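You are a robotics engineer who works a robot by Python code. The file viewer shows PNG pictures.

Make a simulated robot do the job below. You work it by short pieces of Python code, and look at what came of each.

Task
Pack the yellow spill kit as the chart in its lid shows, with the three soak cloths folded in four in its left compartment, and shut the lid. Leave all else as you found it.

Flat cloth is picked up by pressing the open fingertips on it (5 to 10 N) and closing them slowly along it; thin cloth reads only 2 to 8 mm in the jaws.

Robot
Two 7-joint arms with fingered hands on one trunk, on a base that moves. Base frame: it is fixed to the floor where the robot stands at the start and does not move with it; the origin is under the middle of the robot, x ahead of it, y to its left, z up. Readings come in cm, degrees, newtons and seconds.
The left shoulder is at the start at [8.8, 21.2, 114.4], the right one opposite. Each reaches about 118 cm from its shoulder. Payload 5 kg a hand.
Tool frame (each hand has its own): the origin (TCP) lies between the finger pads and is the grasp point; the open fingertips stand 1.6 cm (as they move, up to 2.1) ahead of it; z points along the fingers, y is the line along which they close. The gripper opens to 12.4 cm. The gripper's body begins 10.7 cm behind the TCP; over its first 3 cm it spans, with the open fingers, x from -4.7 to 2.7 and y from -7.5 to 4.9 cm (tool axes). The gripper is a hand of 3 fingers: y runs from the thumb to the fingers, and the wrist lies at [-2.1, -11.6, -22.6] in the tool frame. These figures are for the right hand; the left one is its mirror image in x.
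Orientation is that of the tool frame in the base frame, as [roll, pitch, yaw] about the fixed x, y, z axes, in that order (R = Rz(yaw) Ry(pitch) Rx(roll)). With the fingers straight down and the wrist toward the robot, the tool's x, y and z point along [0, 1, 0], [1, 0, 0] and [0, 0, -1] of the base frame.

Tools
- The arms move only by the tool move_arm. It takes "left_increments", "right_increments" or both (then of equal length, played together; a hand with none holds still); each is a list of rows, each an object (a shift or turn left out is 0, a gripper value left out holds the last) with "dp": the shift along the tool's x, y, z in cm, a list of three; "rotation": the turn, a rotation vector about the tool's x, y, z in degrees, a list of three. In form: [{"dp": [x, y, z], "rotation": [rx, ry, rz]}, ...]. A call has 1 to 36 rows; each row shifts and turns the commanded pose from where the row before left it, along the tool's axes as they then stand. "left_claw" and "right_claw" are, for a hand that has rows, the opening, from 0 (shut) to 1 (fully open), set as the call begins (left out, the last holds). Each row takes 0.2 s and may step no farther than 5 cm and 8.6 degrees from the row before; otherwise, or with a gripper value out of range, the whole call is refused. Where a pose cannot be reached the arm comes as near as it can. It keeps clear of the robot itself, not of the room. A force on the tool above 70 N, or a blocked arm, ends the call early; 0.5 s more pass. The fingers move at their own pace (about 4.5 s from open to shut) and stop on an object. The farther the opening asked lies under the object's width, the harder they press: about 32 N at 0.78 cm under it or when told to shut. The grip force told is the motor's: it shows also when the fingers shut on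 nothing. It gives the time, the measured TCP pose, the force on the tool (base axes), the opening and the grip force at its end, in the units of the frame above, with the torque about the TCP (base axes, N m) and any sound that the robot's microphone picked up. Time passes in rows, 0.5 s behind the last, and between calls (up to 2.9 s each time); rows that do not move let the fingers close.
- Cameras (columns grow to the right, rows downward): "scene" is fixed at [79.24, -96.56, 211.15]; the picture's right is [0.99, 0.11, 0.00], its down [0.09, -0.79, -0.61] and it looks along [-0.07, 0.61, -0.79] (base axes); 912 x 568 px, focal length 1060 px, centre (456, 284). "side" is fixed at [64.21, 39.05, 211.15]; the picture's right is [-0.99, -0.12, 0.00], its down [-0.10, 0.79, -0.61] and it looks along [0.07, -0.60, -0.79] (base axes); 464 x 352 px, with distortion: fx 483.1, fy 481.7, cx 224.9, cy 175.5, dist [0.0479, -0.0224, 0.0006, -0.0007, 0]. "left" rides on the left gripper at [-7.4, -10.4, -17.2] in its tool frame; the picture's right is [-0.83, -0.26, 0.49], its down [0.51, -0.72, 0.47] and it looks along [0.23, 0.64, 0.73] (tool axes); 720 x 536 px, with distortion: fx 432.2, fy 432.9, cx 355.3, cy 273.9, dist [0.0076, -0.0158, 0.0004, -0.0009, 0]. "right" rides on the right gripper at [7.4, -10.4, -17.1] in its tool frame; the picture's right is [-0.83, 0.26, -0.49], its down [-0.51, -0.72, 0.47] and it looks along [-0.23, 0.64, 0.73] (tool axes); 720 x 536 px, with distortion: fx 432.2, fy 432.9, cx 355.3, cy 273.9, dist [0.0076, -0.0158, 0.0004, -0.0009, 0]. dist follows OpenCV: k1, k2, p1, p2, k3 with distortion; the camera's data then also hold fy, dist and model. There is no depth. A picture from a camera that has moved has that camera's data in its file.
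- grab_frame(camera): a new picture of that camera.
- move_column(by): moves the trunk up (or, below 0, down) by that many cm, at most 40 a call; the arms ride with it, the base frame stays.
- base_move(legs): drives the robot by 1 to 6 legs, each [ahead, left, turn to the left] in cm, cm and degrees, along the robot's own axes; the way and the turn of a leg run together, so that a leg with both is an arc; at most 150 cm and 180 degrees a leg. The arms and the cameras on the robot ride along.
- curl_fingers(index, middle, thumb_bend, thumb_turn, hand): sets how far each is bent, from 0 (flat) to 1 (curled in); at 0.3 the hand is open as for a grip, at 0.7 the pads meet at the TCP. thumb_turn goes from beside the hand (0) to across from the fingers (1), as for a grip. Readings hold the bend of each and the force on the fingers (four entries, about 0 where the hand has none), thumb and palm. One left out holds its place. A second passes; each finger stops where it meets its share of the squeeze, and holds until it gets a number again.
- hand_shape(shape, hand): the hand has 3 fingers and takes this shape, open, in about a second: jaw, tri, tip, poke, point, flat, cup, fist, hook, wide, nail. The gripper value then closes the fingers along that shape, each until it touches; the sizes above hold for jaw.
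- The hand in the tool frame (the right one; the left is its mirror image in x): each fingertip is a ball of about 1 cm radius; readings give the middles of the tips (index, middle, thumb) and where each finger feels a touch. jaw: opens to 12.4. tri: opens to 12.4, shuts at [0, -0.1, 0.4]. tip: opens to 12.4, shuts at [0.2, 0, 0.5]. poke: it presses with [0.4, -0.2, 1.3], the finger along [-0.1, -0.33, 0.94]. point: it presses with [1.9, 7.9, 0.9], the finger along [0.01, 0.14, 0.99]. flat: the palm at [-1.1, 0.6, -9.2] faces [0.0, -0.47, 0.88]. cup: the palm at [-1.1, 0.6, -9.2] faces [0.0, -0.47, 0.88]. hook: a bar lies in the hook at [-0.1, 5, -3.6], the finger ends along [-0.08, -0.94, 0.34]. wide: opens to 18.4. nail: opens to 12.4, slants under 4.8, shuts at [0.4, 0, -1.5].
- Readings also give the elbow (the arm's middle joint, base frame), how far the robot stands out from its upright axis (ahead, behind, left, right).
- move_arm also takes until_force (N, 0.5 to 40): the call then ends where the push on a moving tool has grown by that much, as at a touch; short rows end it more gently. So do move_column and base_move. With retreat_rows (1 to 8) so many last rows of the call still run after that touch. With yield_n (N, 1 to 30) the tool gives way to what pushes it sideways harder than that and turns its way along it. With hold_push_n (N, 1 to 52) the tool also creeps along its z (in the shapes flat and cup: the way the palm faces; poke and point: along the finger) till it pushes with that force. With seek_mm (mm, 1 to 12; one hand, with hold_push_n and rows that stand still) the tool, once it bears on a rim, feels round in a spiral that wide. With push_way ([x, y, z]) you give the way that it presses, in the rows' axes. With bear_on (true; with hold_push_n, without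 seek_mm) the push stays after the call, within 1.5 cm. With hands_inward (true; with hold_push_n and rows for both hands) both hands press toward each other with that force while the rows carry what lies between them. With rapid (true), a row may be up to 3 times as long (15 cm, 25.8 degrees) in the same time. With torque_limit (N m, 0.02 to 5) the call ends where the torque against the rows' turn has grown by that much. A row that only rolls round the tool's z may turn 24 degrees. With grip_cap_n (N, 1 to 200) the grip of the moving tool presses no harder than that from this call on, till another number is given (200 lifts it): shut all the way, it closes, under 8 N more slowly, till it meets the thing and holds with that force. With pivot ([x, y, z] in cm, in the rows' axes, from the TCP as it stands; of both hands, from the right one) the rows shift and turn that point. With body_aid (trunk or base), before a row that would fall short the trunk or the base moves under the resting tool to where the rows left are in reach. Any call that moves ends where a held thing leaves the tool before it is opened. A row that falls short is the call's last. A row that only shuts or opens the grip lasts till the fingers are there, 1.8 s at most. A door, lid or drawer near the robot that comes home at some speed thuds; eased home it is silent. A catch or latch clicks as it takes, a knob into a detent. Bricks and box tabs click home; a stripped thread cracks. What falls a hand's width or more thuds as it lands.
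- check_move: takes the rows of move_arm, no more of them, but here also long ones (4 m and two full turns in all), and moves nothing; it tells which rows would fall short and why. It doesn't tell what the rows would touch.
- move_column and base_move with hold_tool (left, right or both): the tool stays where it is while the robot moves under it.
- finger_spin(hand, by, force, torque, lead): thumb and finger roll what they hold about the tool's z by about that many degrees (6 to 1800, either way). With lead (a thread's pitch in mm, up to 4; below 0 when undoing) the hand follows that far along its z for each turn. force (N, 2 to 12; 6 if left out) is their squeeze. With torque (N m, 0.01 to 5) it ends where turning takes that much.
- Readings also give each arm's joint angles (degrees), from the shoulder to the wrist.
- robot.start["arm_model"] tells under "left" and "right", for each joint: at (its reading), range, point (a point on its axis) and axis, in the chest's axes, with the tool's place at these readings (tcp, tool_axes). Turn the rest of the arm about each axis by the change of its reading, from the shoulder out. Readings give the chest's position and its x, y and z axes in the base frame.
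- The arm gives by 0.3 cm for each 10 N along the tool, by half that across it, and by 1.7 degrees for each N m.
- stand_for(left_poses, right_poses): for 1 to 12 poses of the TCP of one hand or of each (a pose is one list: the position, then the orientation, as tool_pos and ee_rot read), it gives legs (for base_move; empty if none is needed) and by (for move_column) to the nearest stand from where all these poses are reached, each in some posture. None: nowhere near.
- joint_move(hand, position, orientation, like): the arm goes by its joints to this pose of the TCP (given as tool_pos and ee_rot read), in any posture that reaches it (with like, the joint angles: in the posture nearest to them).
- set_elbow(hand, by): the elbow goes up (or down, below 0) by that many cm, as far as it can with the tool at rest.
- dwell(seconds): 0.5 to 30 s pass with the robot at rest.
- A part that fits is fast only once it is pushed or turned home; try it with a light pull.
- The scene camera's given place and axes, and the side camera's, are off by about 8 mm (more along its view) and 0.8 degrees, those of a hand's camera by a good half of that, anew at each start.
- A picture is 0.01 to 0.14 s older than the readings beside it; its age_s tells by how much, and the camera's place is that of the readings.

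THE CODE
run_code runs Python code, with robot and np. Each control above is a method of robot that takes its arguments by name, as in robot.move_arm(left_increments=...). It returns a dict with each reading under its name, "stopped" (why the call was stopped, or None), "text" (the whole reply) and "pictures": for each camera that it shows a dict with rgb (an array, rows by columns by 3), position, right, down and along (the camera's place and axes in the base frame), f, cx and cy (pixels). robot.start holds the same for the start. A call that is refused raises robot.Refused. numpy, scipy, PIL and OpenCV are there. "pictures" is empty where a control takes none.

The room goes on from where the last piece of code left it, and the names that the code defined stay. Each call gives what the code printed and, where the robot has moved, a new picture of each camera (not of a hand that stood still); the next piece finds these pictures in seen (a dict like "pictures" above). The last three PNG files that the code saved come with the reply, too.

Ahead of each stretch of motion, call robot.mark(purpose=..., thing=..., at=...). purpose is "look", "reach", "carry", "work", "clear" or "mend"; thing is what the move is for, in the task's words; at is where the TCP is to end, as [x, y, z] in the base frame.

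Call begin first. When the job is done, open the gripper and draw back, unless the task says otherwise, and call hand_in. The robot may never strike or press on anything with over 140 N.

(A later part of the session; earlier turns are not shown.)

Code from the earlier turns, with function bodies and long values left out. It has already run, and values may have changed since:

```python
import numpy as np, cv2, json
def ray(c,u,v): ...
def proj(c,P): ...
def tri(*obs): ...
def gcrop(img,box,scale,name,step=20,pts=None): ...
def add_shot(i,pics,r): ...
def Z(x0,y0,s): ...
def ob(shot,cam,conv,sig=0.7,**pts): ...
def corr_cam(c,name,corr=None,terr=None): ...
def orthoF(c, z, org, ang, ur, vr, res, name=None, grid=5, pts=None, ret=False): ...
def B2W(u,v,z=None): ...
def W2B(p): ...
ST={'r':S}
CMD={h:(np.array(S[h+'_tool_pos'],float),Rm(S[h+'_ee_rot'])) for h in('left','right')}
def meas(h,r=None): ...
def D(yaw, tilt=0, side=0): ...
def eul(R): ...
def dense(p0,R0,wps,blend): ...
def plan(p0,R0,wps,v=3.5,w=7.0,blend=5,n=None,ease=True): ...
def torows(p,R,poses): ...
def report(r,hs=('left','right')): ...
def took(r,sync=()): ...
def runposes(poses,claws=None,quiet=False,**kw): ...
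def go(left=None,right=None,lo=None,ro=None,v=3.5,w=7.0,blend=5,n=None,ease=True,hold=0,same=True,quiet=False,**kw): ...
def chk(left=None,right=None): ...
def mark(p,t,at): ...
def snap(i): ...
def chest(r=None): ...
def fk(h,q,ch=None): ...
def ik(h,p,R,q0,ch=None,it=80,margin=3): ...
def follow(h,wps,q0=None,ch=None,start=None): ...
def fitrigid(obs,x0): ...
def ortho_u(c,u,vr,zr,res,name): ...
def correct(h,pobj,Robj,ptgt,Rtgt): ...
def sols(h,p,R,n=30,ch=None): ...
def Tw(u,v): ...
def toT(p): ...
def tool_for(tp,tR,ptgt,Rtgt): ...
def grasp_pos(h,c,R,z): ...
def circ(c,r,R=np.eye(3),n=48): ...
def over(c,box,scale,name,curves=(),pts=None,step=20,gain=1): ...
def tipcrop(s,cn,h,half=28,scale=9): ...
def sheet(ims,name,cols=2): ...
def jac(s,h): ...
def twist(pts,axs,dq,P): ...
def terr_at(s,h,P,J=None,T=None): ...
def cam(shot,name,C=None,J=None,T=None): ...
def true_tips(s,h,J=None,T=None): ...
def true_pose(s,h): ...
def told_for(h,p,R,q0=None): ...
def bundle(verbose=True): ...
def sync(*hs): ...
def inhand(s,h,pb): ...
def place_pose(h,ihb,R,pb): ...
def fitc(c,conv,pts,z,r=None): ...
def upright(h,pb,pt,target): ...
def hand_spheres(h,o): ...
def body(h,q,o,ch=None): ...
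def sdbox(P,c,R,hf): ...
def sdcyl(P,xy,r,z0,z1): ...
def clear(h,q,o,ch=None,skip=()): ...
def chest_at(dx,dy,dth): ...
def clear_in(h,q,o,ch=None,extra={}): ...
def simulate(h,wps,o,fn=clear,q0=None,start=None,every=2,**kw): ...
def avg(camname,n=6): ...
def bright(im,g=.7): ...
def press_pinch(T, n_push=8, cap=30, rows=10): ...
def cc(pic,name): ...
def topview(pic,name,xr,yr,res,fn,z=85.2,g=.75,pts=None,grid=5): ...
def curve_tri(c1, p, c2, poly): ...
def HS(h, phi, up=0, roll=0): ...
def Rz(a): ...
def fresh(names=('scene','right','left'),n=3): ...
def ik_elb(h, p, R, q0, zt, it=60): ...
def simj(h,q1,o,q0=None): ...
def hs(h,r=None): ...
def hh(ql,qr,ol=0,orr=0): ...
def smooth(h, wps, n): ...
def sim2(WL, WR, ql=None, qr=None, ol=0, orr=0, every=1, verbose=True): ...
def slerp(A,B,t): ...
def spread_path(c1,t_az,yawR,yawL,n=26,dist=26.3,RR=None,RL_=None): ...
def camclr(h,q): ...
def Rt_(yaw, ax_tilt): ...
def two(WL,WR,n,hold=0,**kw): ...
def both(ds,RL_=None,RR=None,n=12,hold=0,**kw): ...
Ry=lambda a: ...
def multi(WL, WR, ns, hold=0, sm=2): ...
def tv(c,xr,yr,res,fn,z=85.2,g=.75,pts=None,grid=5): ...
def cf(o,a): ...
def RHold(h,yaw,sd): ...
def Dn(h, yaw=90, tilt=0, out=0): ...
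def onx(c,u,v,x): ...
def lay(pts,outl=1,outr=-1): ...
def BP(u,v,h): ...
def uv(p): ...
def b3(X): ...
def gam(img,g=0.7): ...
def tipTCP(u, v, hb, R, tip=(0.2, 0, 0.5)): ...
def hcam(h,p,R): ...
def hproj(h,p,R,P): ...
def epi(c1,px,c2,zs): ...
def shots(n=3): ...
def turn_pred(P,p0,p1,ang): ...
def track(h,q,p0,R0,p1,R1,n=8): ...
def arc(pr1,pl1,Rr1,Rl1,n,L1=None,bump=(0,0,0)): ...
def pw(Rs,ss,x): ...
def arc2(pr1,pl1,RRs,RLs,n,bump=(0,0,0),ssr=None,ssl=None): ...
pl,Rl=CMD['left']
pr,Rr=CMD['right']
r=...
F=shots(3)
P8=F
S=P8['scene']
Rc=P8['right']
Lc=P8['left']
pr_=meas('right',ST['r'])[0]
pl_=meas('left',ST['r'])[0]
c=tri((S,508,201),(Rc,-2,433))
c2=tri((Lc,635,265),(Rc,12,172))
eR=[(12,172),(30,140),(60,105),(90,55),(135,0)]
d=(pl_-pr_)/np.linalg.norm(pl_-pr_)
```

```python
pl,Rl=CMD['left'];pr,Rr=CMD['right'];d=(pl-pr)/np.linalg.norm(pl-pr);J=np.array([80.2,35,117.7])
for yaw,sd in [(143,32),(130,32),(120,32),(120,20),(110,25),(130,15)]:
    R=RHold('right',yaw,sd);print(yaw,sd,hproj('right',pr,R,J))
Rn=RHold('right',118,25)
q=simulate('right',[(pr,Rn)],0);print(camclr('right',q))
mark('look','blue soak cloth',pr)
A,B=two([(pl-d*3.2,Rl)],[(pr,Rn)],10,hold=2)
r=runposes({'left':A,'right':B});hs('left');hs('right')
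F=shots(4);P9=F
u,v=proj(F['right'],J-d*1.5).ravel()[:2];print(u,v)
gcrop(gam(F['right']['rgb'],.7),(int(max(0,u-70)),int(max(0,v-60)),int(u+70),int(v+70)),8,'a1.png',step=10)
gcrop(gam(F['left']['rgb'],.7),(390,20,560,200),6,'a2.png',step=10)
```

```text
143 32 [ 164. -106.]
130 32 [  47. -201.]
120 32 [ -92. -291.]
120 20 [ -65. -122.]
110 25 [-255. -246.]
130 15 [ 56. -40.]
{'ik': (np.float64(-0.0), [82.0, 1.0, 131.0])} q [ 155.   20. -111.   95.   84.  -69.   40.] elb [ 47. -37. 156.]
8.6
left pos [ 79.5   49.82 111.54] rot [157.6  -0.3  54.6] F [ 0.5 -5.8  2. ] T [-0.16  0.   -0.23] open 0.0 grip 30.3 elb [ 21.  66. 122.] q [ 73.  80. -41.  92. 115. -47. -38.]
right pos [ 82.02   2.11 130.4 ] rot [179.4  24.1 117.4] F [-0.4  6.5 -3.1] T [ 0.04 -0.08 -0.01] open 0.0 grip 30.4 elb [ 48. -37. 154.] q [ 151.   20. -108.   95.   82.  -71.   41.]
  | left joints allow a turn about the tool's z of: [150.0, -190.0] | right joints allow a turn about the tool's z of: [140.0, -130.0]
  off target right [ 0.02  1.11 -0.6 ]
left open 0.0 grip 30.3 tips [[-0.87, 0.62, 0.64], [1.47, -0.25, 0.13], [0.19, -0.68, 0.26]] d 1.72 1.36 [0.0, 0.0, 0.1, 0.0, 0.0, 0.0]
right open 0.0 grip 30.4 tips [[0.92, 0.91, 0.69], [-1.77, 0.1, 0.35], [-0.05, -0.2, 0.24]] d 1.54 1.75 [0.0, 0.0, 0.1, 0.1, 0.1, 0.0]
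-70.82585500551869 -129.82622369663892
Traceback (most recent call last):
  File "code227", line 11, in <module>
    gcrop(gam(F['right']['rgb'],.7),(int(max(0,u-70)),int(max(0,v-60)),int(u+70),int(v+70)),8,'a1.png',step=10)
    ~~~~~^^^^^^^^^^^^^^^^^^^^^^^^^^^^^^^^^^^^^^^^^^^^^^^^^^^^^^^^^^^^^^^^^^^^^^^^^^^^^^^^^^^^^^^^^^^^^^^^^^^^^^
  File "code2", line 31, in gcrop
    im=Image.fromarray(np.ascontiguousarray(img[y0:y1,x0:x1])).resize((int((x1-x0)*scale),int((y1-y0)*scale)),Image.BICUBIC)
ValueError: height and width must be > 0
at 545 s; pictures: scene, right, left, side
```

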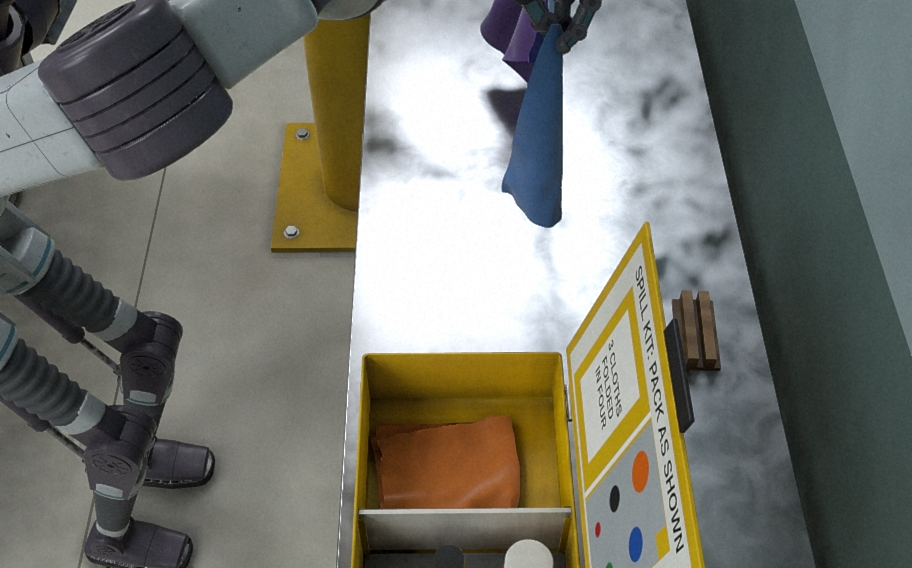

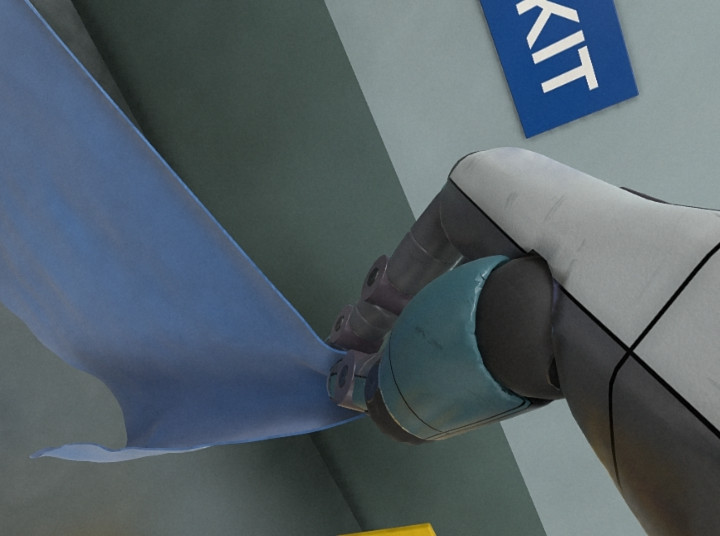

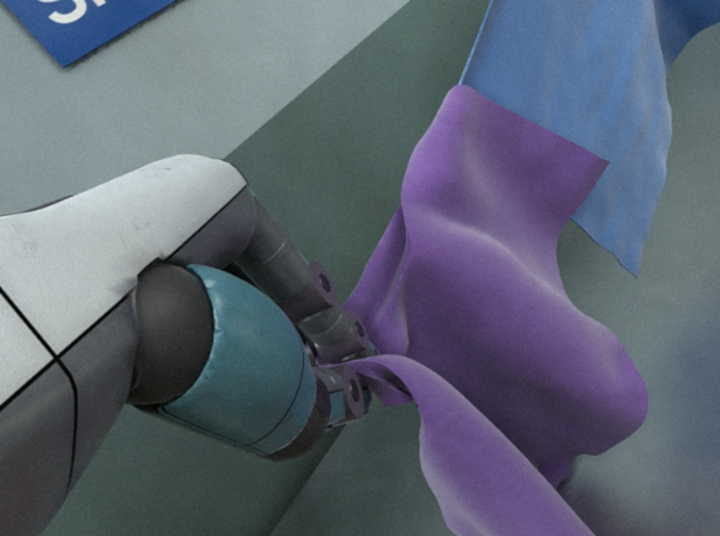

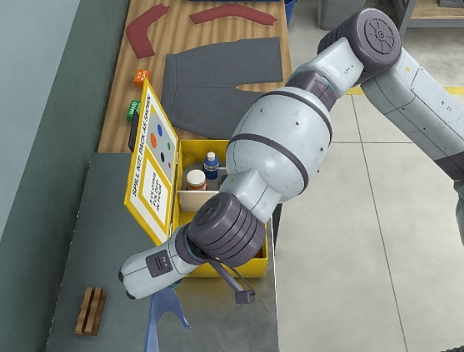

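```python
pr,Rr=CMD['right'];J=np.array([80.4,35,117.5])
for yaw,sd in [(143,10),(150,15),(160,20),(160,10),(150,0),(170,30),(165,25)]:
    R=RHold('right',yaw,sd) if sd else D(yaw);c=hcam('right',pr,R);print(yaw,sd,hproj('right',pr,R,J),c['position'].round(0),np.linalg.norm(c['position']-J).round(0))
F=shots(6)
gcrop(gam(F['left']['rgb'],.7),(390,30,560,230),6,'a2.png',step=10)
```

```text
143 10 [166.  29.] [ 68.  -1. 147.] 48.0
150 15 [207.  25.] [ 67.  -2. 146.] 49.0
160 20 [260.  42.] [ 66.  -4. 145.] 50.0
160 10 [265.  76.] [ 69.  -5. 147.] 51.0
150 0 [220.  88.] [ 70.  -4. 148.] 51.0
170 30 [299.  57.] [ 65.  -7. 142.] 51.0
165 25 [281.  48.] [ 66.  -5. 143.] 50.0
at 545 s; pictures: a2.png
```

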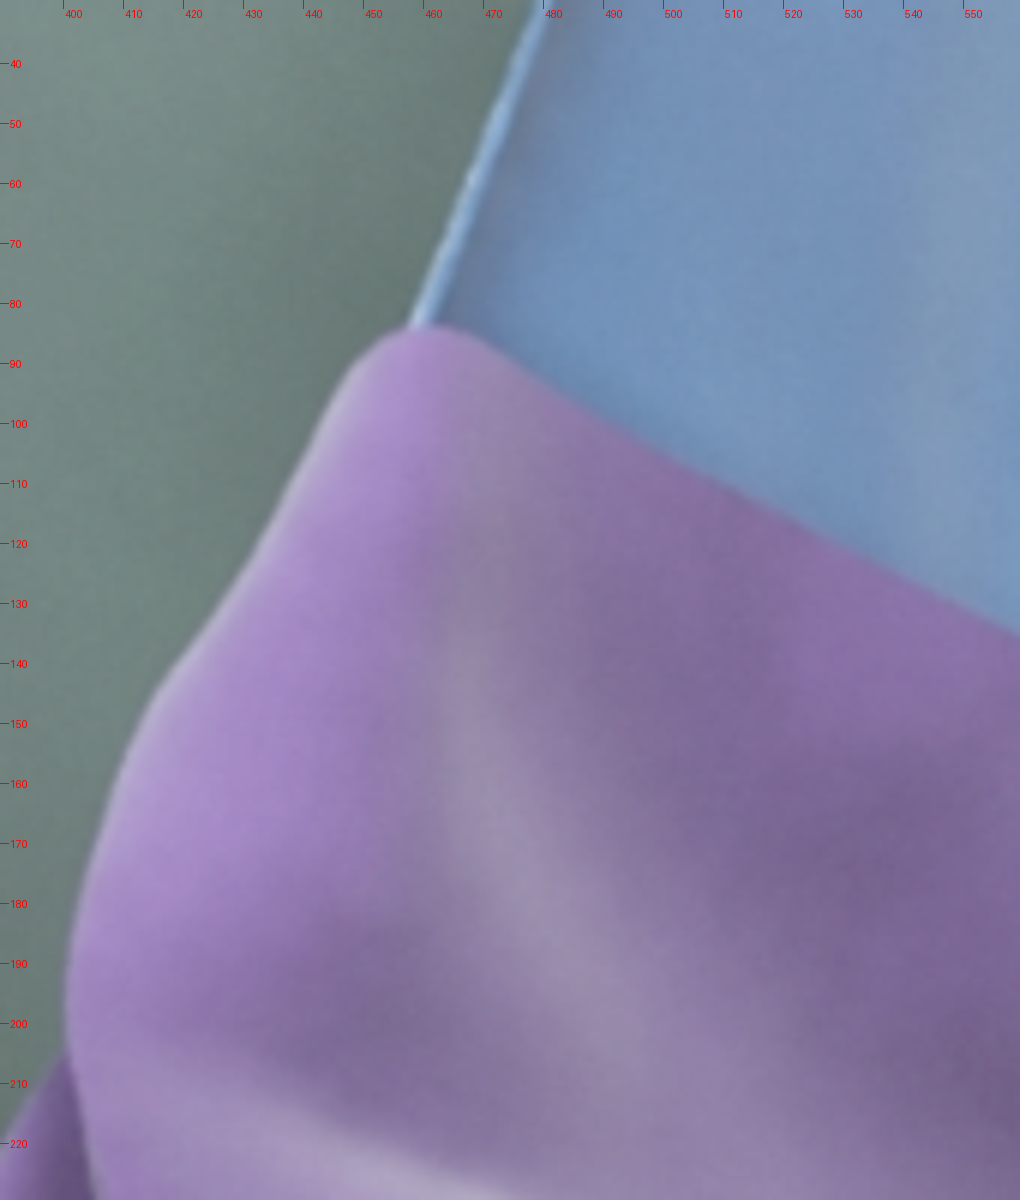

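```python
pl,Rl=CMD['left'];pr,Rr=CMD['right'];d=(pl-pr)/np.linalg.norm(pl-pr)
Rn=RHold('right',152,14)
q=simulate('right',[(pr,Rn)],0);print(camclr('right',q),hproj('right',pr,Rn,J))
mark('mend','blue soak cloth',pr)
A,B=two([(pl+d*1.0,Rl)],[(pr,Rn)],12,hold=2)
r=runposes({'left':A,'right':B});hs('left');hs('right');print(np.linalg.norm(meas('left',r)[0]-meas('right',r)[0]))
F=shots(6);P9=F
u,v=proj(F['right'],J).ravel()[:2];print(u,v)
gcrop(gam(F['right']['rgb'],.7),(int(max(0,u-80)),0,int(u+70),int(max(v,40)+90)),8,'a1.png',step=10)
gcrop(gam(F['left']['rgb'],.7),(330,20,660,400),3,'a2.png',step=25)
```

```text
{'ik': (np.float64(-0.0), [82.0, 1.0, 131.0])} q [142.  30. -96.  91. 101. -60.  -3.] elb [ 50. -44. 146.]
5.8 [220.  36.]
left pos [ 79.46  50.53 111.29] rot [157.4  -0.2  54.4] F [  0.3 -10.5   3.4] T [-0.28 -0.11 -0.31] open 0.0 grip 30.5 elb [ 21.  66. 122.] q [ 73.  80. -40.  91. 117. -47. -40.]
right pos [ 81.92   2.28 130.23] rot [179.3  13.7 151.1] F [-0.5 11.3 -5.1] T [ 0.03 -0.17 -0.24] open 0.0 grip 29.8 elb [ 50. -44. 146.] q [142.  29. -97.  92. 100. -58.  -1.]
  | left joints allow a turn about the tool's z of: [140.0, -190.0] | right joints allow a turn about the tool's z of: [190.0, -150.0]
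  off target right [-0.08  1.28 -0.77]
left open 0.0 grip 30.5 tips [[-0.87, 0.62, 0.64], [1.47, -0.25, 0.13], [0.19, -0.68, 0.26]] d 1.72 1.36 [0.1, 0.0, 0.0, 0.0, 0.0, 0.0]
right open 0.0 grip 29.8 tips [[0.92, 0.91, 0.69], [-1.77, 0.1, 0.35], [-0.05, -0.2, 0.24]] d 1.54 1.75 [0.1, 0.0, 0.1, 0.1, 0.1, 0.1]
51.892559196863665
214.51916989213822 44.52502372827075
at 549 s; pictures: scene, right, left, side, a1.png, a2.png
```

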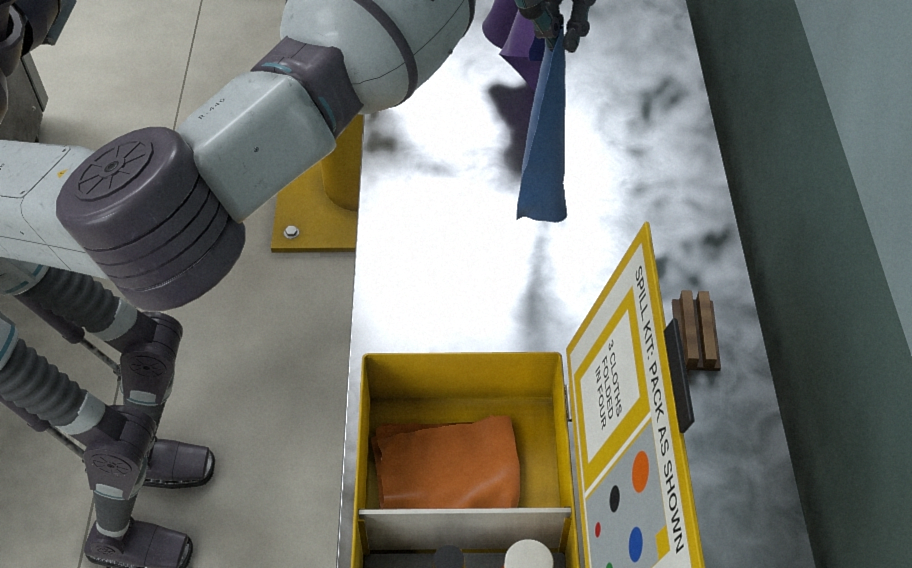

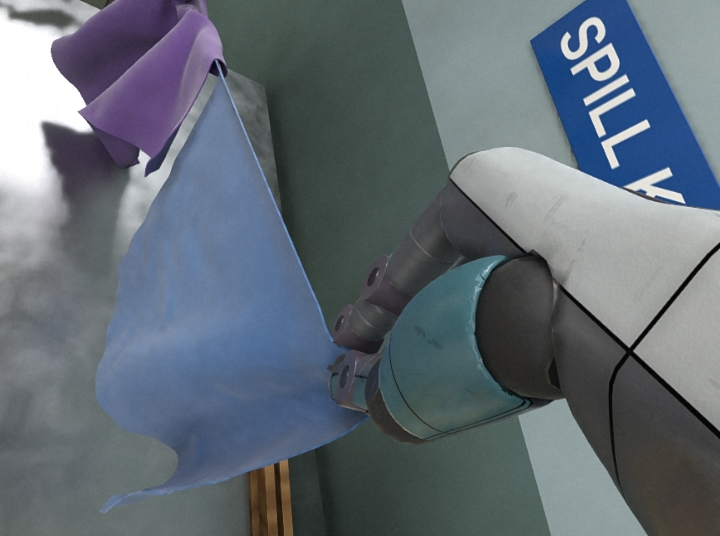

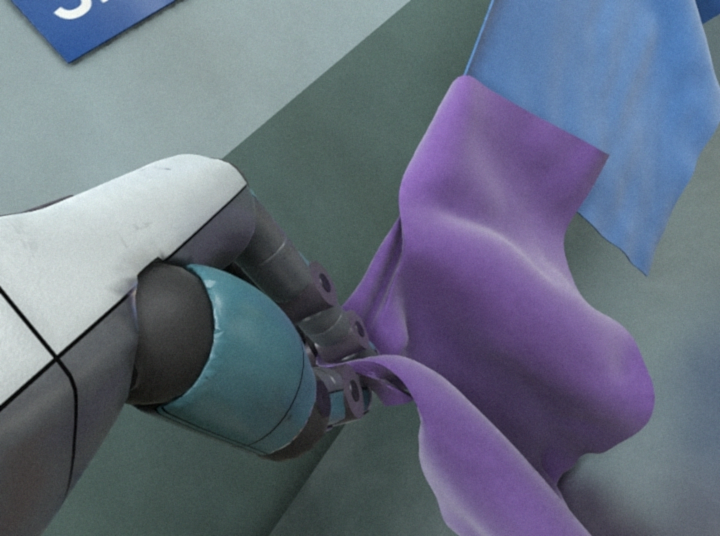

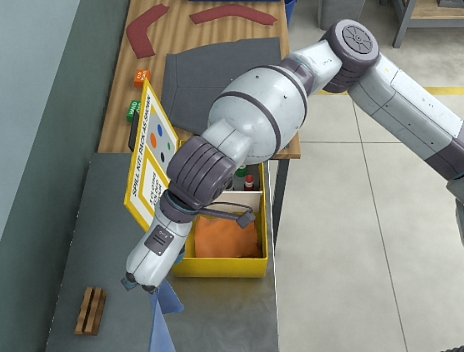

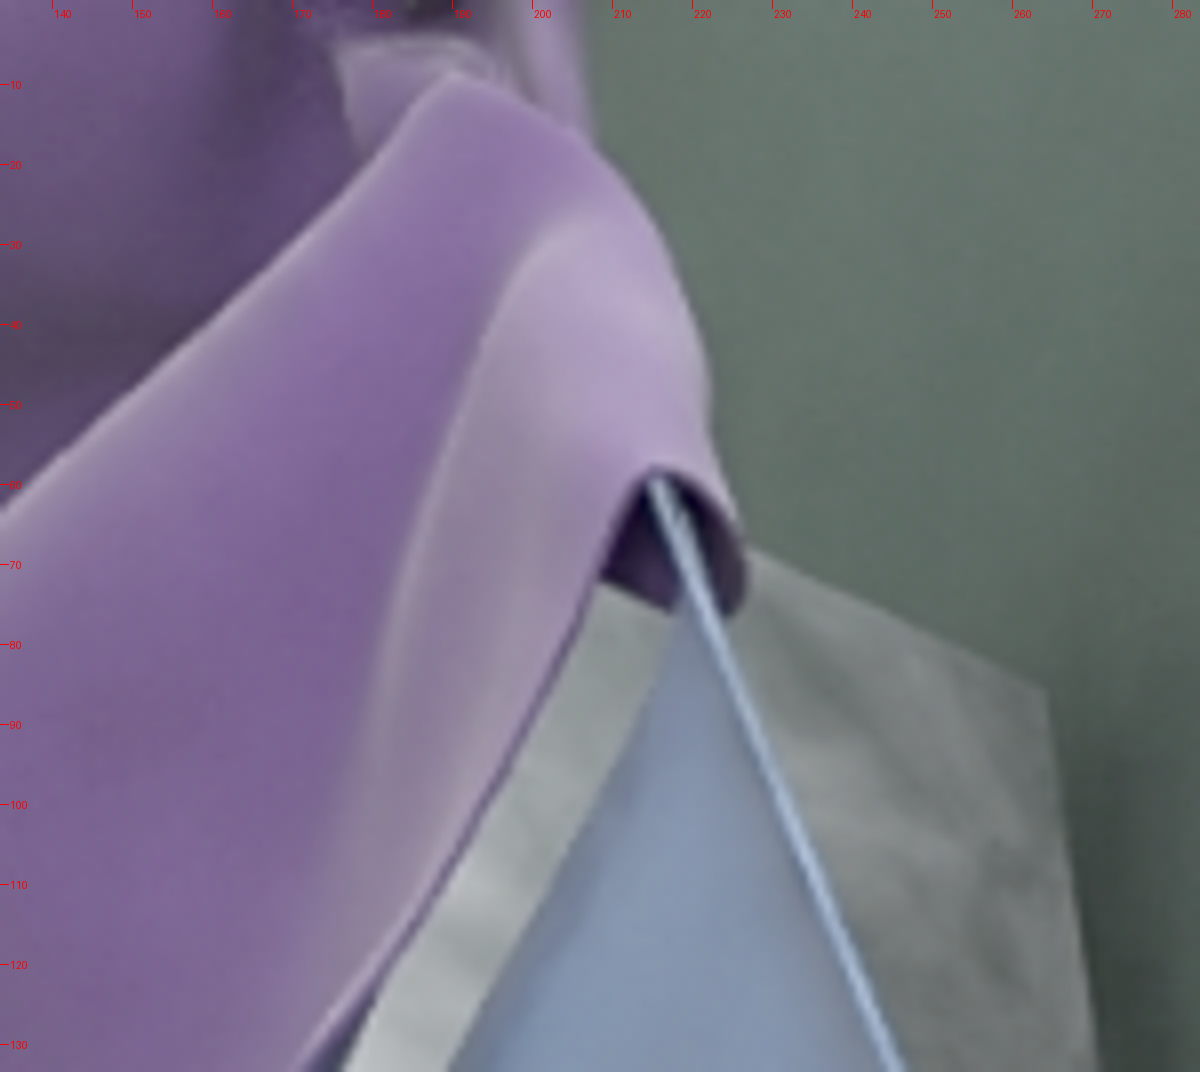

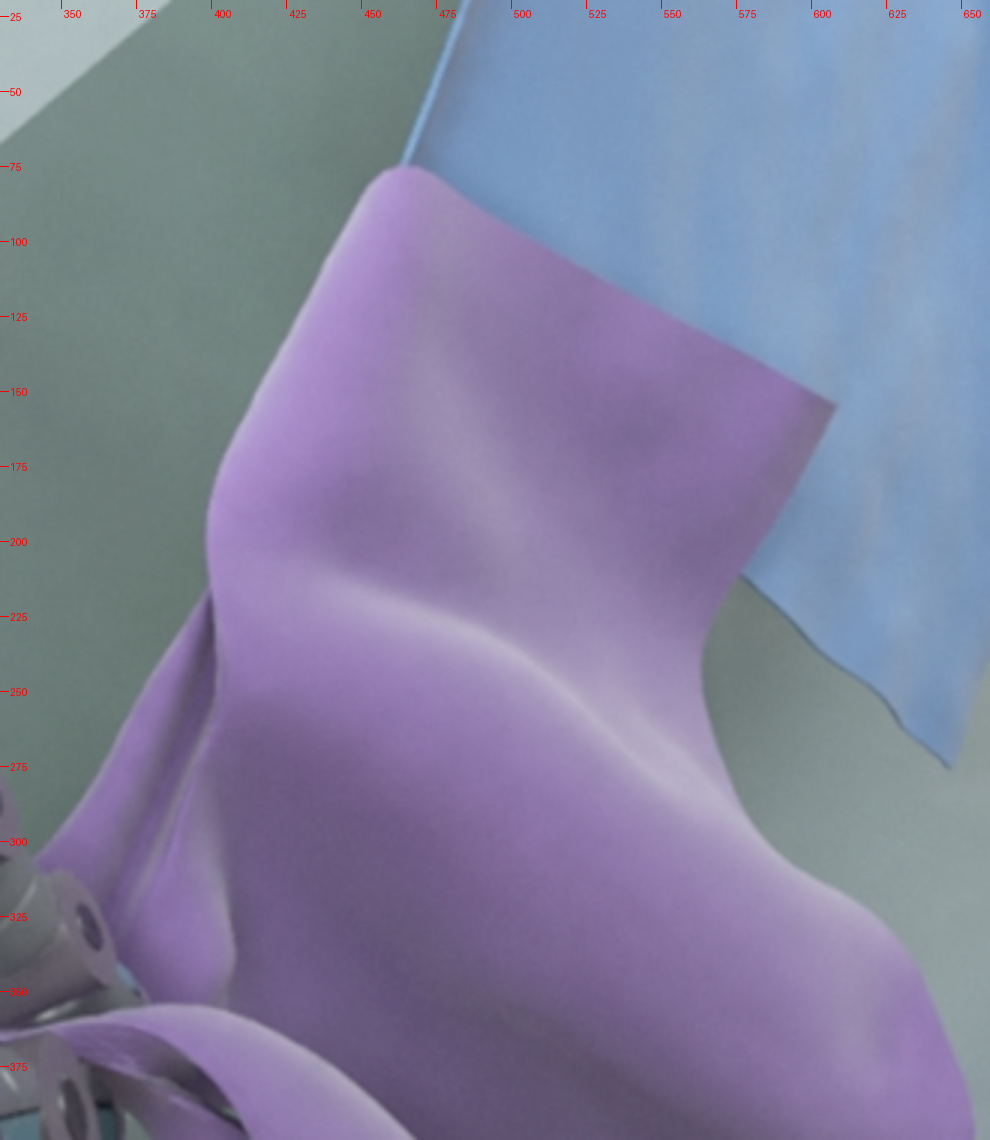

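```python
S=P9['scene'];Rc=P9['right'];Lc=P9['left']
pr_=meas('right',ST['r'])[0];pl_=meas('left',ST['r'])[0]
m=tri((Lc,464,76),(Rc,215,59));print('mouth',m,np.linalg.norm(m[0]-pr_),np.linalg.norm(m[0]-pl_))
c2=tri((Lc,647,276),(Rc,120,262));print('far corner',c2)
eR=[(120,262),(133,238),(150,205),(170,168),(190,133),(205,105),(215,85),(218,76)]
for px in [(647,276),(622,250),(600,232),(577,211)]: print(px,curve_tri(Lc,px,Rc,eR))
for px in [(400,212),(420,150)]: print(px,[(np.round(proj(Rc,Lc['position']+t*ray(Lc,*px)/np.linalg.norm(ray(Lc,*px))),0).tolist(),round(np.linalg.norm(Lc['position']+t*ray(Lc,*px)/np.linalg.norm(ray(Lc,*px))-pl_),1)) for t in (24,26,28,30)])
gcrop(gam(F['right']['rgb'],.7),(30,0,300,300),4,'a1.png',step=20)
```

```text
mouth (array([ 80.57,  33.47, 117.3 ]), [0.01, 0.01]) 33.790878946840074 18.121694181284486
far corner (array([81.29, 23.46, 91.54]), [0.12, 0.12])
(647, 276) (array([81.29, 23.46, 91.54]), 0.12)
(622, 250) (array([81.39, 24.99, 96.11]), 0.03)
(600, 232) (array([81.47, 26.61, 99.57]), 0.03)
(577, 211) (array([ 81.52,  28.07, 102.99]), 0.02)
(400, 212) [([[57.0, -287.0], [47.0, -280.0], [57.0, -287.0], [47.0, -280.0], [57.0, -287.0], [47.0, -280.0], [57.0, -287.0], [47.0, -280.0], [57.0, -287.0], [47.0, -280.0], [57.0, -287.0], [47.0, -280.0], [57.0, -287.0], [47.0, -280.0], [57.0, -287.0], [47.0, -280.0], [57.0, -287.0], [47.0, -280.0], [57.0, -287.0], [47.0, -280.0], [57.0, -287.0], [47.0, -280.0], [57.0, -287.0], [47.0, -280.0], [57.0, -287.0], [47.0, -280.0], [57.0, -287.0], [47.0, -280.0], [57.0, -287.0], [47.0, -280.0], [57.0, -287.0], [47.0, -280.0], [57.0, -287.0], [47.0, -280.0], [57.0, -287.0], [47.0, -280.0], [57.0, -287.0], [47.0, -280.0], [57.0, -287.0], [47.0, -280.0], [57.0, -287.0], [47.0, -280.0], [57.0, -287.0],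 [47.0, -280.0], [57.0, -287.0], [47.0, -280.0], [57.0, -287.0], [47.0, -280.0]], np.float64(146.9)), ([[57.0, -287.0], [47.0, -280.0], [57.0, -287.0], [47.0, -280.0], [57.0, -287.0], [47.0, -280.0], [57.0, -287.0], [47.0, -280.0], [57.0, -287.0], [47.0, -280.0], [57.0, -287.0], [47.0, -280.0], [57.0, -287.0], [47.0, -280.0], [57.0, -287.0], [47.0, -280.0], [57.0, -287.0], [47.0, -280.0], [57.0, -287.0], [47.0, -280.0], [57.0, -287.0], [47.0, -280.0], [57.0, -287.0], [47.0, -280.0], [57.0, -287.0], [47.0, -280.0], [57.0, -287.0], [47.0, -280.0], [57.0, -287.0], [47.0, -280.0], [57.0, -287.0], [47.0, -280.0], [57.0, -287.0], [47.0, -280.0], [57.0, -287.0], [47.0, -280.0], [57.0, -287.0], [47.0, -280.0], [57.0, -287.0], [47.0, -280.0], [57.0, -287.0], [47.0, -280.0], [57.0, -287.0], [47.0, -280.0], [57.0, -287.0], [47.0, -280.0], [57.0, -287.0], [47.0, -280.0], [57.0, -287.0], [47.0, -280.0], [57.0, -287.0], [47.0, -280.0]], np.float64(152.9)), ([[57.0, -287.0], [47.0, -280.0], [57.0, -287.0], [47.0, -280.0], [57.0, -287.0], [47.0, -280.0], [57.0, -287.0], [47.0, -280.0], [57.0, -287.0], [47.0, -280.0], [57.0, -287.0], [47.0, -280.0], [57.0, -287.0], [47.0, -280.0], [57.0, -287.0], [47.0, -280.0], [57.0, -287.0], [47.0, -280.0], [57.0, -287.0], [47.0, -280.0], [57.0, -287.0], [47.0, -280.0], [57.0, -287.0], [47.0, -280.0], [57.0, -287.0], [47.0, -280.0], [57.0, -287.0], [47.0, -280.0], [57.0, -287.0], [47.0, -280.0], [57.0, -287.0], [47.0, -280.0], [57.0, -287.0], [47.0, -280.0], [57.0, -287.0], [47.0, -280.0], [57.0, -287.0], [47.0, -280.0], [57.0, -287.0], [47.0, -280.0], [57.0, -287.0], [47.0, -280.0], [57.0, -287.0], [47.0, -280.0], [57.0, -287.0], [47.0, -280.0], [57.0, -287.0], [47.0, -280.0], [57.0, -287.0], [47.0, -280.0], [57.0, -287.0], [47.0, -280.0], [57.0, -287.0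], [47.0, -280.0], [57.0, -287.0], [47.0, -280.0]], np.float64(158.7)), ([[57.0, -287.0], [47.0, -280.0], [57.0, -287.0], [47.0, -280.0], [57.0, -287.0], [47.0, -280.0], [57.0, -287.0], [47.0, -280.0], [57.0, -287.0], [47.0, -280.0], [57.0, -287.0], [47.0, -280.0], [57.0, -287.0], [47.0, -280.0], [57.0, -287.0], [47.0, -280.0], [57.0, -287.0], [47.0, -280.0], [57.0, -287.0], [47.0, -280.0], [57.0, -287.0], [47.0, -280.0], [57.0, -287.0], [47.0, -280.0], [57.0, -287.0], [47.0, -280.0], [57.0, -287.0], [47.0, -280.0], [57.0, -287.0], [47.0, -280.0], [57.0, -287.0], [47.0, -280.0], [57.0, -287.0], [47.0, -280.0], [57.0, -287.0], [47.0, -280.0], [57.0, -287.0], [47.0, -280.0], [57.0, -287.0], [47.0, -280.0], [57.0, -287.0], [47.0, -280.0], [57.0, -287.0], [47.0, -280.0], [57.0, -287.0], [47.0, -280.0], [57.0, -287.0], [47.0, -280.0], [57.0, -287.0], [47.0, -280.0], [57.0, -287.0], [47.0, -280.0], [57.0, -287.0], [47.0, -280.0], [57.0, -287.0], [47.0, -280.0], [57.0, -287.0], [47.0, -280.0], [57.0, -287.0], [47.0, -280.0]], np.float64(164.3))]
(420, 150) [([[57.0, -287.0], [47.0, -280.0], [57.0, -287.0], [47.0, -280.0], [57.0, -287.0], [47.0, -280.0], [57.0, -287.0], [47.0, -280.0], [57.0, -287.0], [47.0, -280.0], [57.0, -287.0], [47.0, -280.0], [57.0, -287.0], [47.0, -280.0], [57.0, -287.0], [47.0, -280.0], [57.0, -287.0], [47.0, -280.0], [57.0, -287.0], [47.0, -280.0], [57.0, -287.0], [47.0, -280.0], [57.0, -287.0], [47.0, -280.0], [57.0, -287.0], [47.0, -280.0], [57.0, -287.0], [47.0, -280.0], [57.0, -287.0], [47.0, -280.0], [57.0, -287.0], [47.0, -280.0], [57.0, -287.0], [47.0, -280.0], [57.0, -287.0], [47.0, -280.0], [57.0, -287.0], [47.0, -280.0], [57.0, -287.0], [47.0, -280.0], [57.0, -287.0], [47.0, -280.0], [57.0, -287.0], [47.0, -280.0], [57.0, -287.0], [47.0, -280.0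], [57.0, -287.0], [47.0, -280.0]], np.float64(146.9)), ([[57.0, -287.0], [47.0, -280.0], [57.0, -287.0], [47.0, -280.0], [57.0, -287.0], [47.0, -280.0], [57.0, -287.0], [47.0, -280.0], [57.0, -287.0], [47.0, -280.0], [57.0, -287.0], [47.0, -280.0], [57.0, -287.0], [47.0, -280.0], [57.0, -287.0], [47.0, -280.0], [57.0, -287.0], [47.0, -280.0], [57.0, -287.0], [47.0, -280.0], [57.0, -287.0], [47.0, -280.0], [57.0, -287.0], [47.0, -280.0], [57.0, -287.0], [47.0, -280.0], [57.0, -287.0], [47.0, -280.0], [57.0, -287.0], [47.0, -280.0], [57.0, -287.0], [47.0, -280.0], [57.0, -287.0], [47.0, -280.0], [57.0, -287.0], [47.0, -280.0], [57.0, -287.0], [47.0, -280.0], [57.0, -287.0], [47.0, -280.0], [57.0, -287.0], [47.0, -280.0], [57.0, -287.0], [47.0, -280.0], [57.0, -287.0], [47.0, -280.0], [57.0, -287.0], [47.0, -280.0], [57.0, -287.0], [47.0, -280.0], [57.0, -287.0], [47.0, -280.0]], np.float64(152.9)), ([[57.0, -287.0], [47.0, -280.0], [57.0, -287.0], [47.0, -280.0], [57.0, -287.0], [47.0, -280.0], [57.0, -287.0], [47.0, -280.0], [57.0, -287.0], [47.0, -280.0], [57.0, -287.0], [47.0, -280.0], [57.0, -287.0], [47.0, -280.0], [57.0, -287.0], [47.0, -280.0], [57.0, -287.0], [47.0, -280.0], [57.0, -287.0], [47.0, -280.0], [57.0, -287.0], [47.0, -280.0], [57.0, -287.0], [47.0, -280.0], [57.0, -287.0], [47.0, -280.0], [57.0, -287.0], [47.0, -280.0], [57.0, -287.0], [47.0, -280.0], [57.0, -287.0], [47.0, -280.0], [57.0, -287.0], [47.0, -280.0], [57.0, -287.0], [47.0, -280.0], [57.0, -287.0], [47.0, -280.0], [57.0, -287.0], [47.0, -280.0], [57.0, -287.0], [47.0, -280.0], [57.0, -287.0], [47.0, -280.0], [57.0, -287.0], [47.0, -280.0], [57.0, -287.0], [47.0, -280.0], [57.0, -287.0], [47.0, -280.0], [57.0, -287.0], [47.0, -280.0], [57.0, -287.0], [47.0, -280.0], [57.0, -287.0], [47.0, -280.0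]], np.float64(158.7)), ([[57.0, -287.0], [47.0, -280.0], [57.0, -287.0], [47.0, -280.0], [57.0, -287.0], [47.0, -280.0], [57.0, -287.0], [47.0, -280.0], [57.0, -287.0], [47.0, -280.0], [57.0, -287.0], [47.0, -280.0], [57.0, -287.0], [47.0, -280.0], [57.0, -287.0], [47.0, -280.0], [57.0, -287.0], [47.0, -280.0], [57.0, -287.0], [47.0, -280.0], [57.0, -287.0], [47.0, -280.0], [57.0, -287.0], [47.0, -280.0], [57.0, -287.0], [47.0, -280.0], [57.0, -287.0], [47.0, -280.0], [57.0, -287.0], [47.0, -280.0], [57.0, -287.0], [47.0, -280.0], [57.0, -287.0], [47.0, -280.0], [57.0, -287.0], [47.0, -280.0], [57.0, -287.0], [47.0, -280.0], [57.0, -287.0], [47.0, -280.0], [57.0, -287.0], [47.0, -280.0], [57.0, -287.0], [47.0, -280.0], [57.0, -287.0], [47.0, -280.0], [57.0, -287.0], [47.0, -280.0], [57.0, -287.0], [47.0, -280.0], [57.0, -287.0], [47.0, -280.0], [57.0, -287.0], [47.0, -280.0], [57.0, -287.0], [47.0, -280.0], [57.0, -287.0], [47.0, -280.0], [57.0, -287.0], [47.0, -280.0]], np.float64(164.3))]
at 549 s; pictures: a1.png
```

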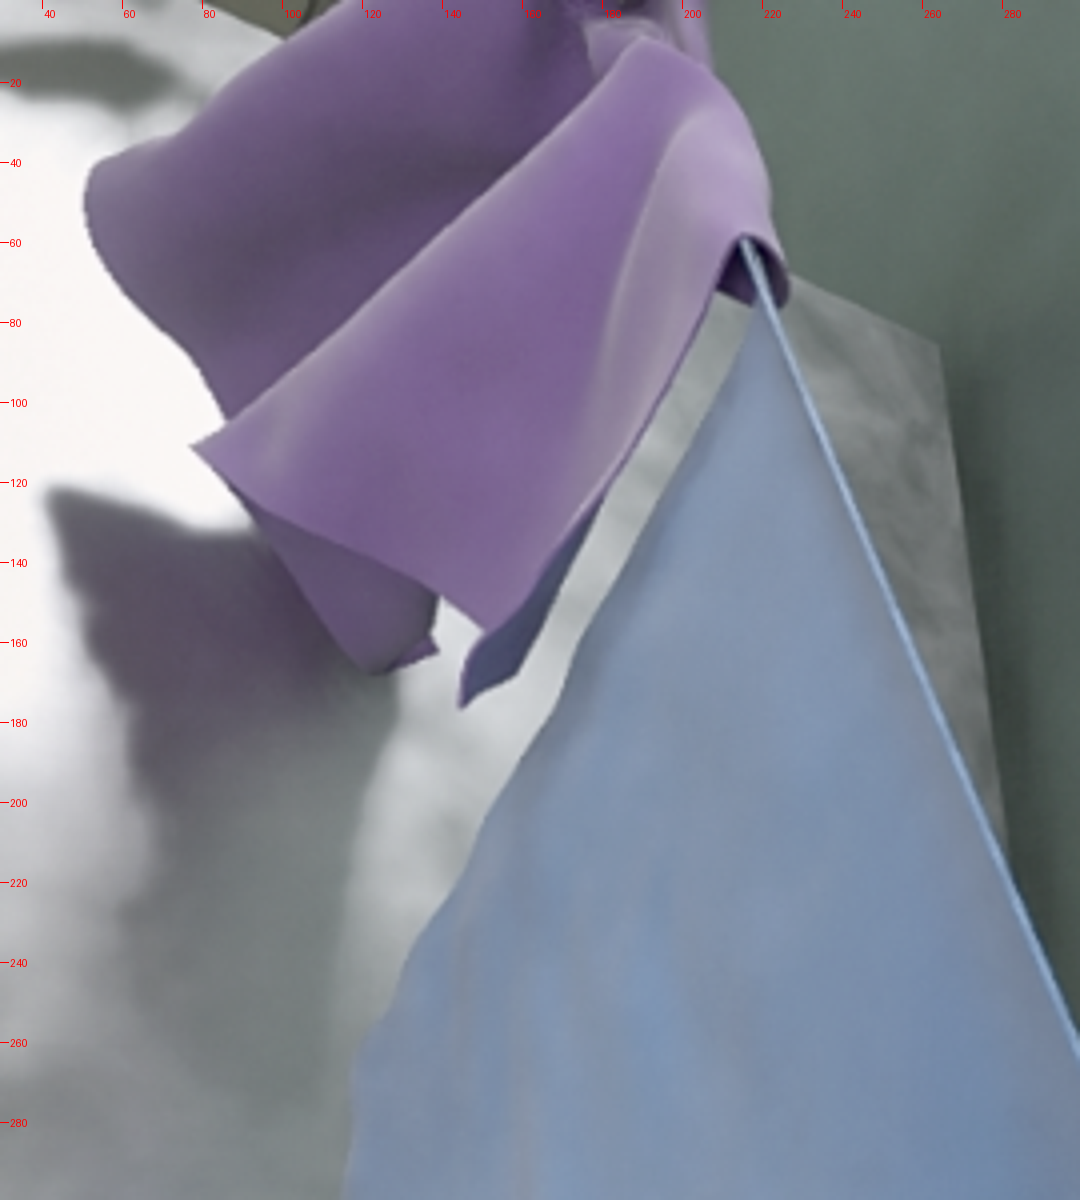

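```python
pl,Rl=CMD['left'];pr,Rr=CMD['right'];d=(pl-pr)/np.linalg.norm(pl-pr)
mark('mend','purple soak cloth',pl+d*6)
last=0
for step in (2.6,1.6,1.6):
    pl,Rl=CMD['left']
    r=go(left=[(pl+d*step,Rl)],v=.5,ease=False,quiet=True)
    f=np.linalg.norm(r['left_ft_force']);print(r['stopped'],round(f,1),np.linalg.norm(meas('left',r)[0]-meas('right',r)[0]).round(2));hs('left');hs('right')
    if r['stopped'] or f<last or f>38: break
    last=f
F=shots(2);P9=F
gcrop(gam(F['right']['rgb'],.7),(30,0,450,536),2,'a1.png',step=50)
gcrop(gam(F['left']['rgb'],.7),(290,0,690,536),2,'a2.png',step=50)
```

```text
None 22.9 53.64
left open 0.0 grip 30.6 tips [[-1.0, 0.81, 0.65], [1.47, -0.25, 0.13], [0.19, -0.68, 0.26]] d 1.95 1.36 [0.0, 0.0, 0.1, 0.0, 0.0, 0.0]
right open 0.0 grip 30.2 tips [[0.9, 1.21, 0.65], [-1.77, 0.1, 0.35], [0.05, -0.19, 0.26]] d 1.68 1.85 [0.0, 0.1, 0.0, 0.1, 0.0, 0.0]
None 27.7 54.9
left open 0.0 grip 30.5 tips [[-0.98, 0.94, 0.7], [1.49, -0.11, 0.3], [0.14, -0.47, 0.23]] d 1.86 1.4 [0.1, 0.0, 0.0, 0.0, 0.0, 0.0]
right open 0.0 grip 29.9 tips [[0.95, 1.64, 0.76], [-1.71, -0.03, 0.39], [0.15, 0.09, 0.09]] d 1.87 1.89 [0.0, 0.0, 0.0, 0.0, 0.1, 0.0]
None 30.8 56.23
left open 0.0 grip 29.8 tips [[-1.21, 1.24, 0.8], [1.49, -0.11, 0.3], [-0.03, -0.17, 0.22]] d 1.93 1.52 [0.0, 0.0, 0.0, 0.0, 0.0, 0.0]
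right open 0.0 grip 29.9 tips [[1.26, 2.07, 0.88], [-1.5, -0.5, 0.07], [0.49, 0.41, 0.05]] d 2.01 2.19 [0.0, 0.0, 0.1, 0.0, 0.0, 0.0]
at 555 s; pictures: scene, right, left, side, a1.png, a2.png
```

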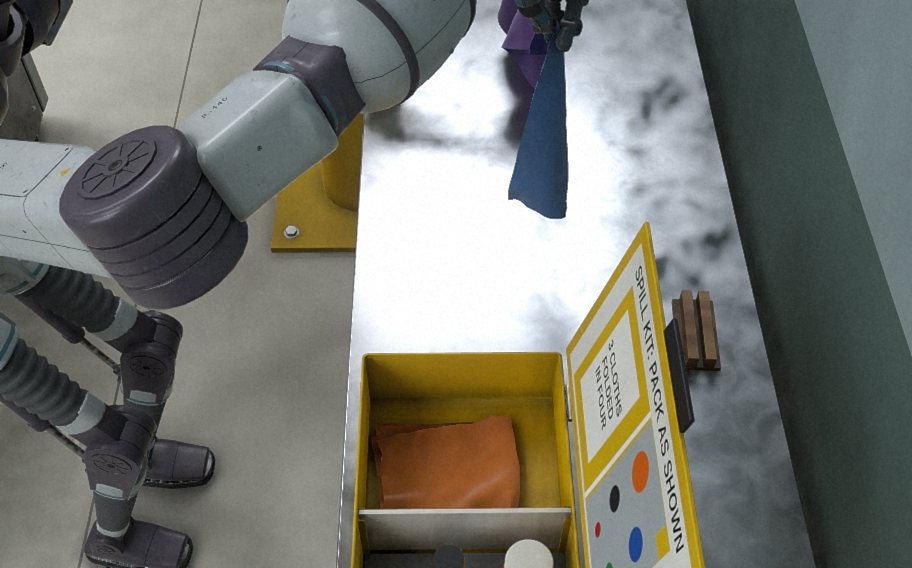

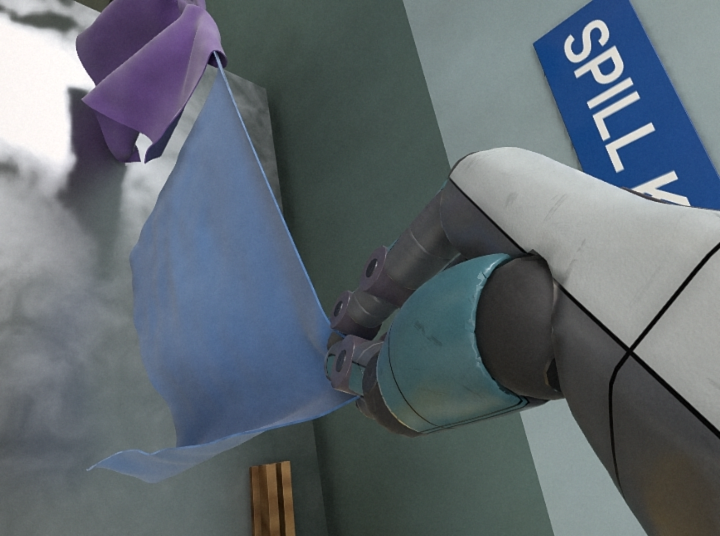

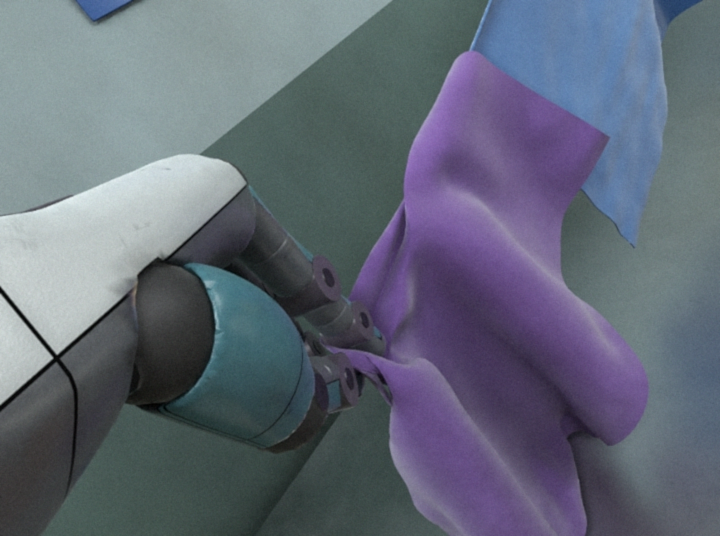

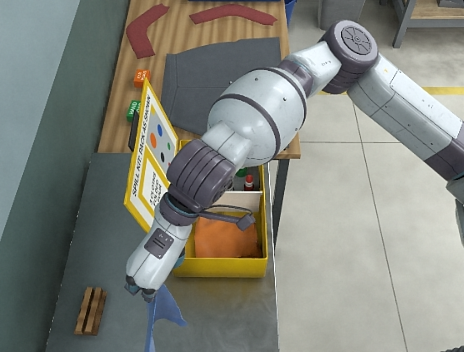

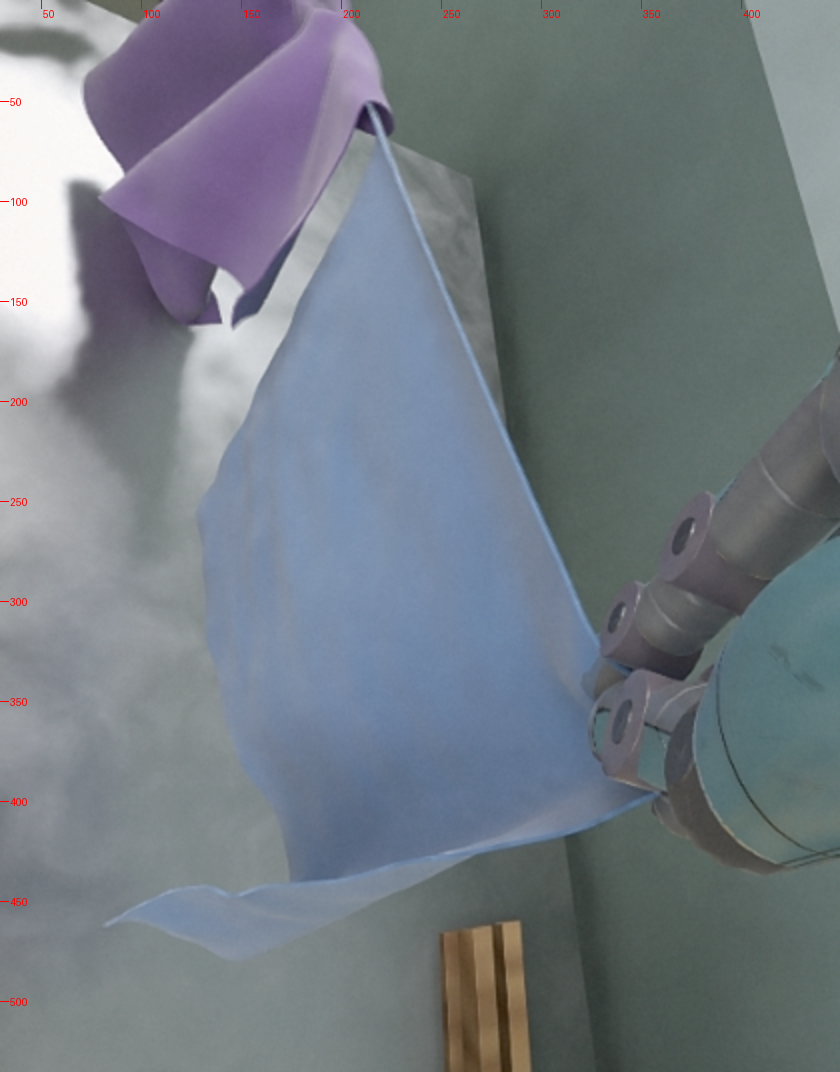

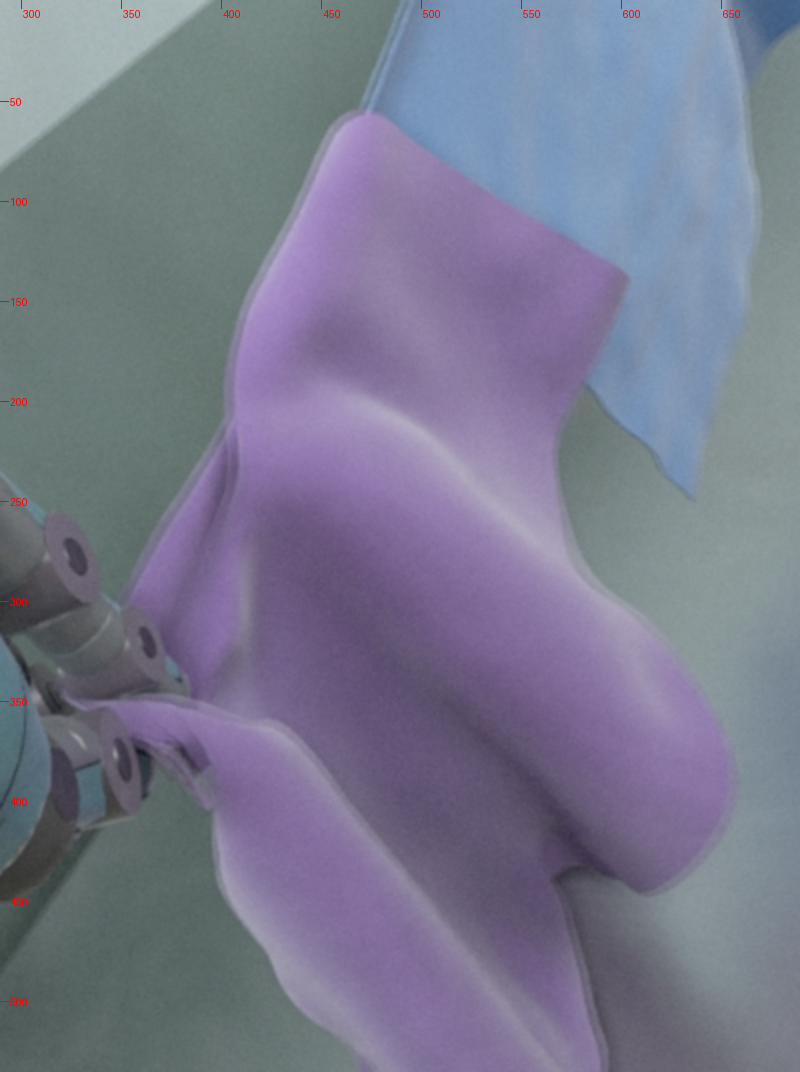

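```python
r=took(robot.dwell(seconds=0.5));print(r['left_mean force'],r['right_mean force']);hs('left');hs('right')
F=shots(3);P9=F
gcrop(gam(F['right']['rgb'],.7),(30,0,450,536),2,'a1.png',step=50)
gcrop(gam(F['left']['rgb'],.7),(290,0,690,536),2,'a2.png',step=50)
```

```text
[0.32, -24.87, 9.56] [-0.41, 25.49, -10.81]
left open 0.0 grip 31.1 tips [[-1.42, 1.49, 0.8], [1.44, 0.02, 0.35], [0.16, 0.1, 0.0]] d 2.25 1.33 [0.0, 0.1, 0.0, 0.0, 0.1, 0.0]
right open 0.0 grip 30.0 tips [[1.26, 2.07, 0.88], [-1.5, -0.5, 0.07], [0.49, 0.41, 0.05]] d 2.01 2.19 [0.0, 0.0, 0.0, 0.1, 0.0, 0.1]
at 557 s; pictures: scene, side, a1.png, a2.png
```

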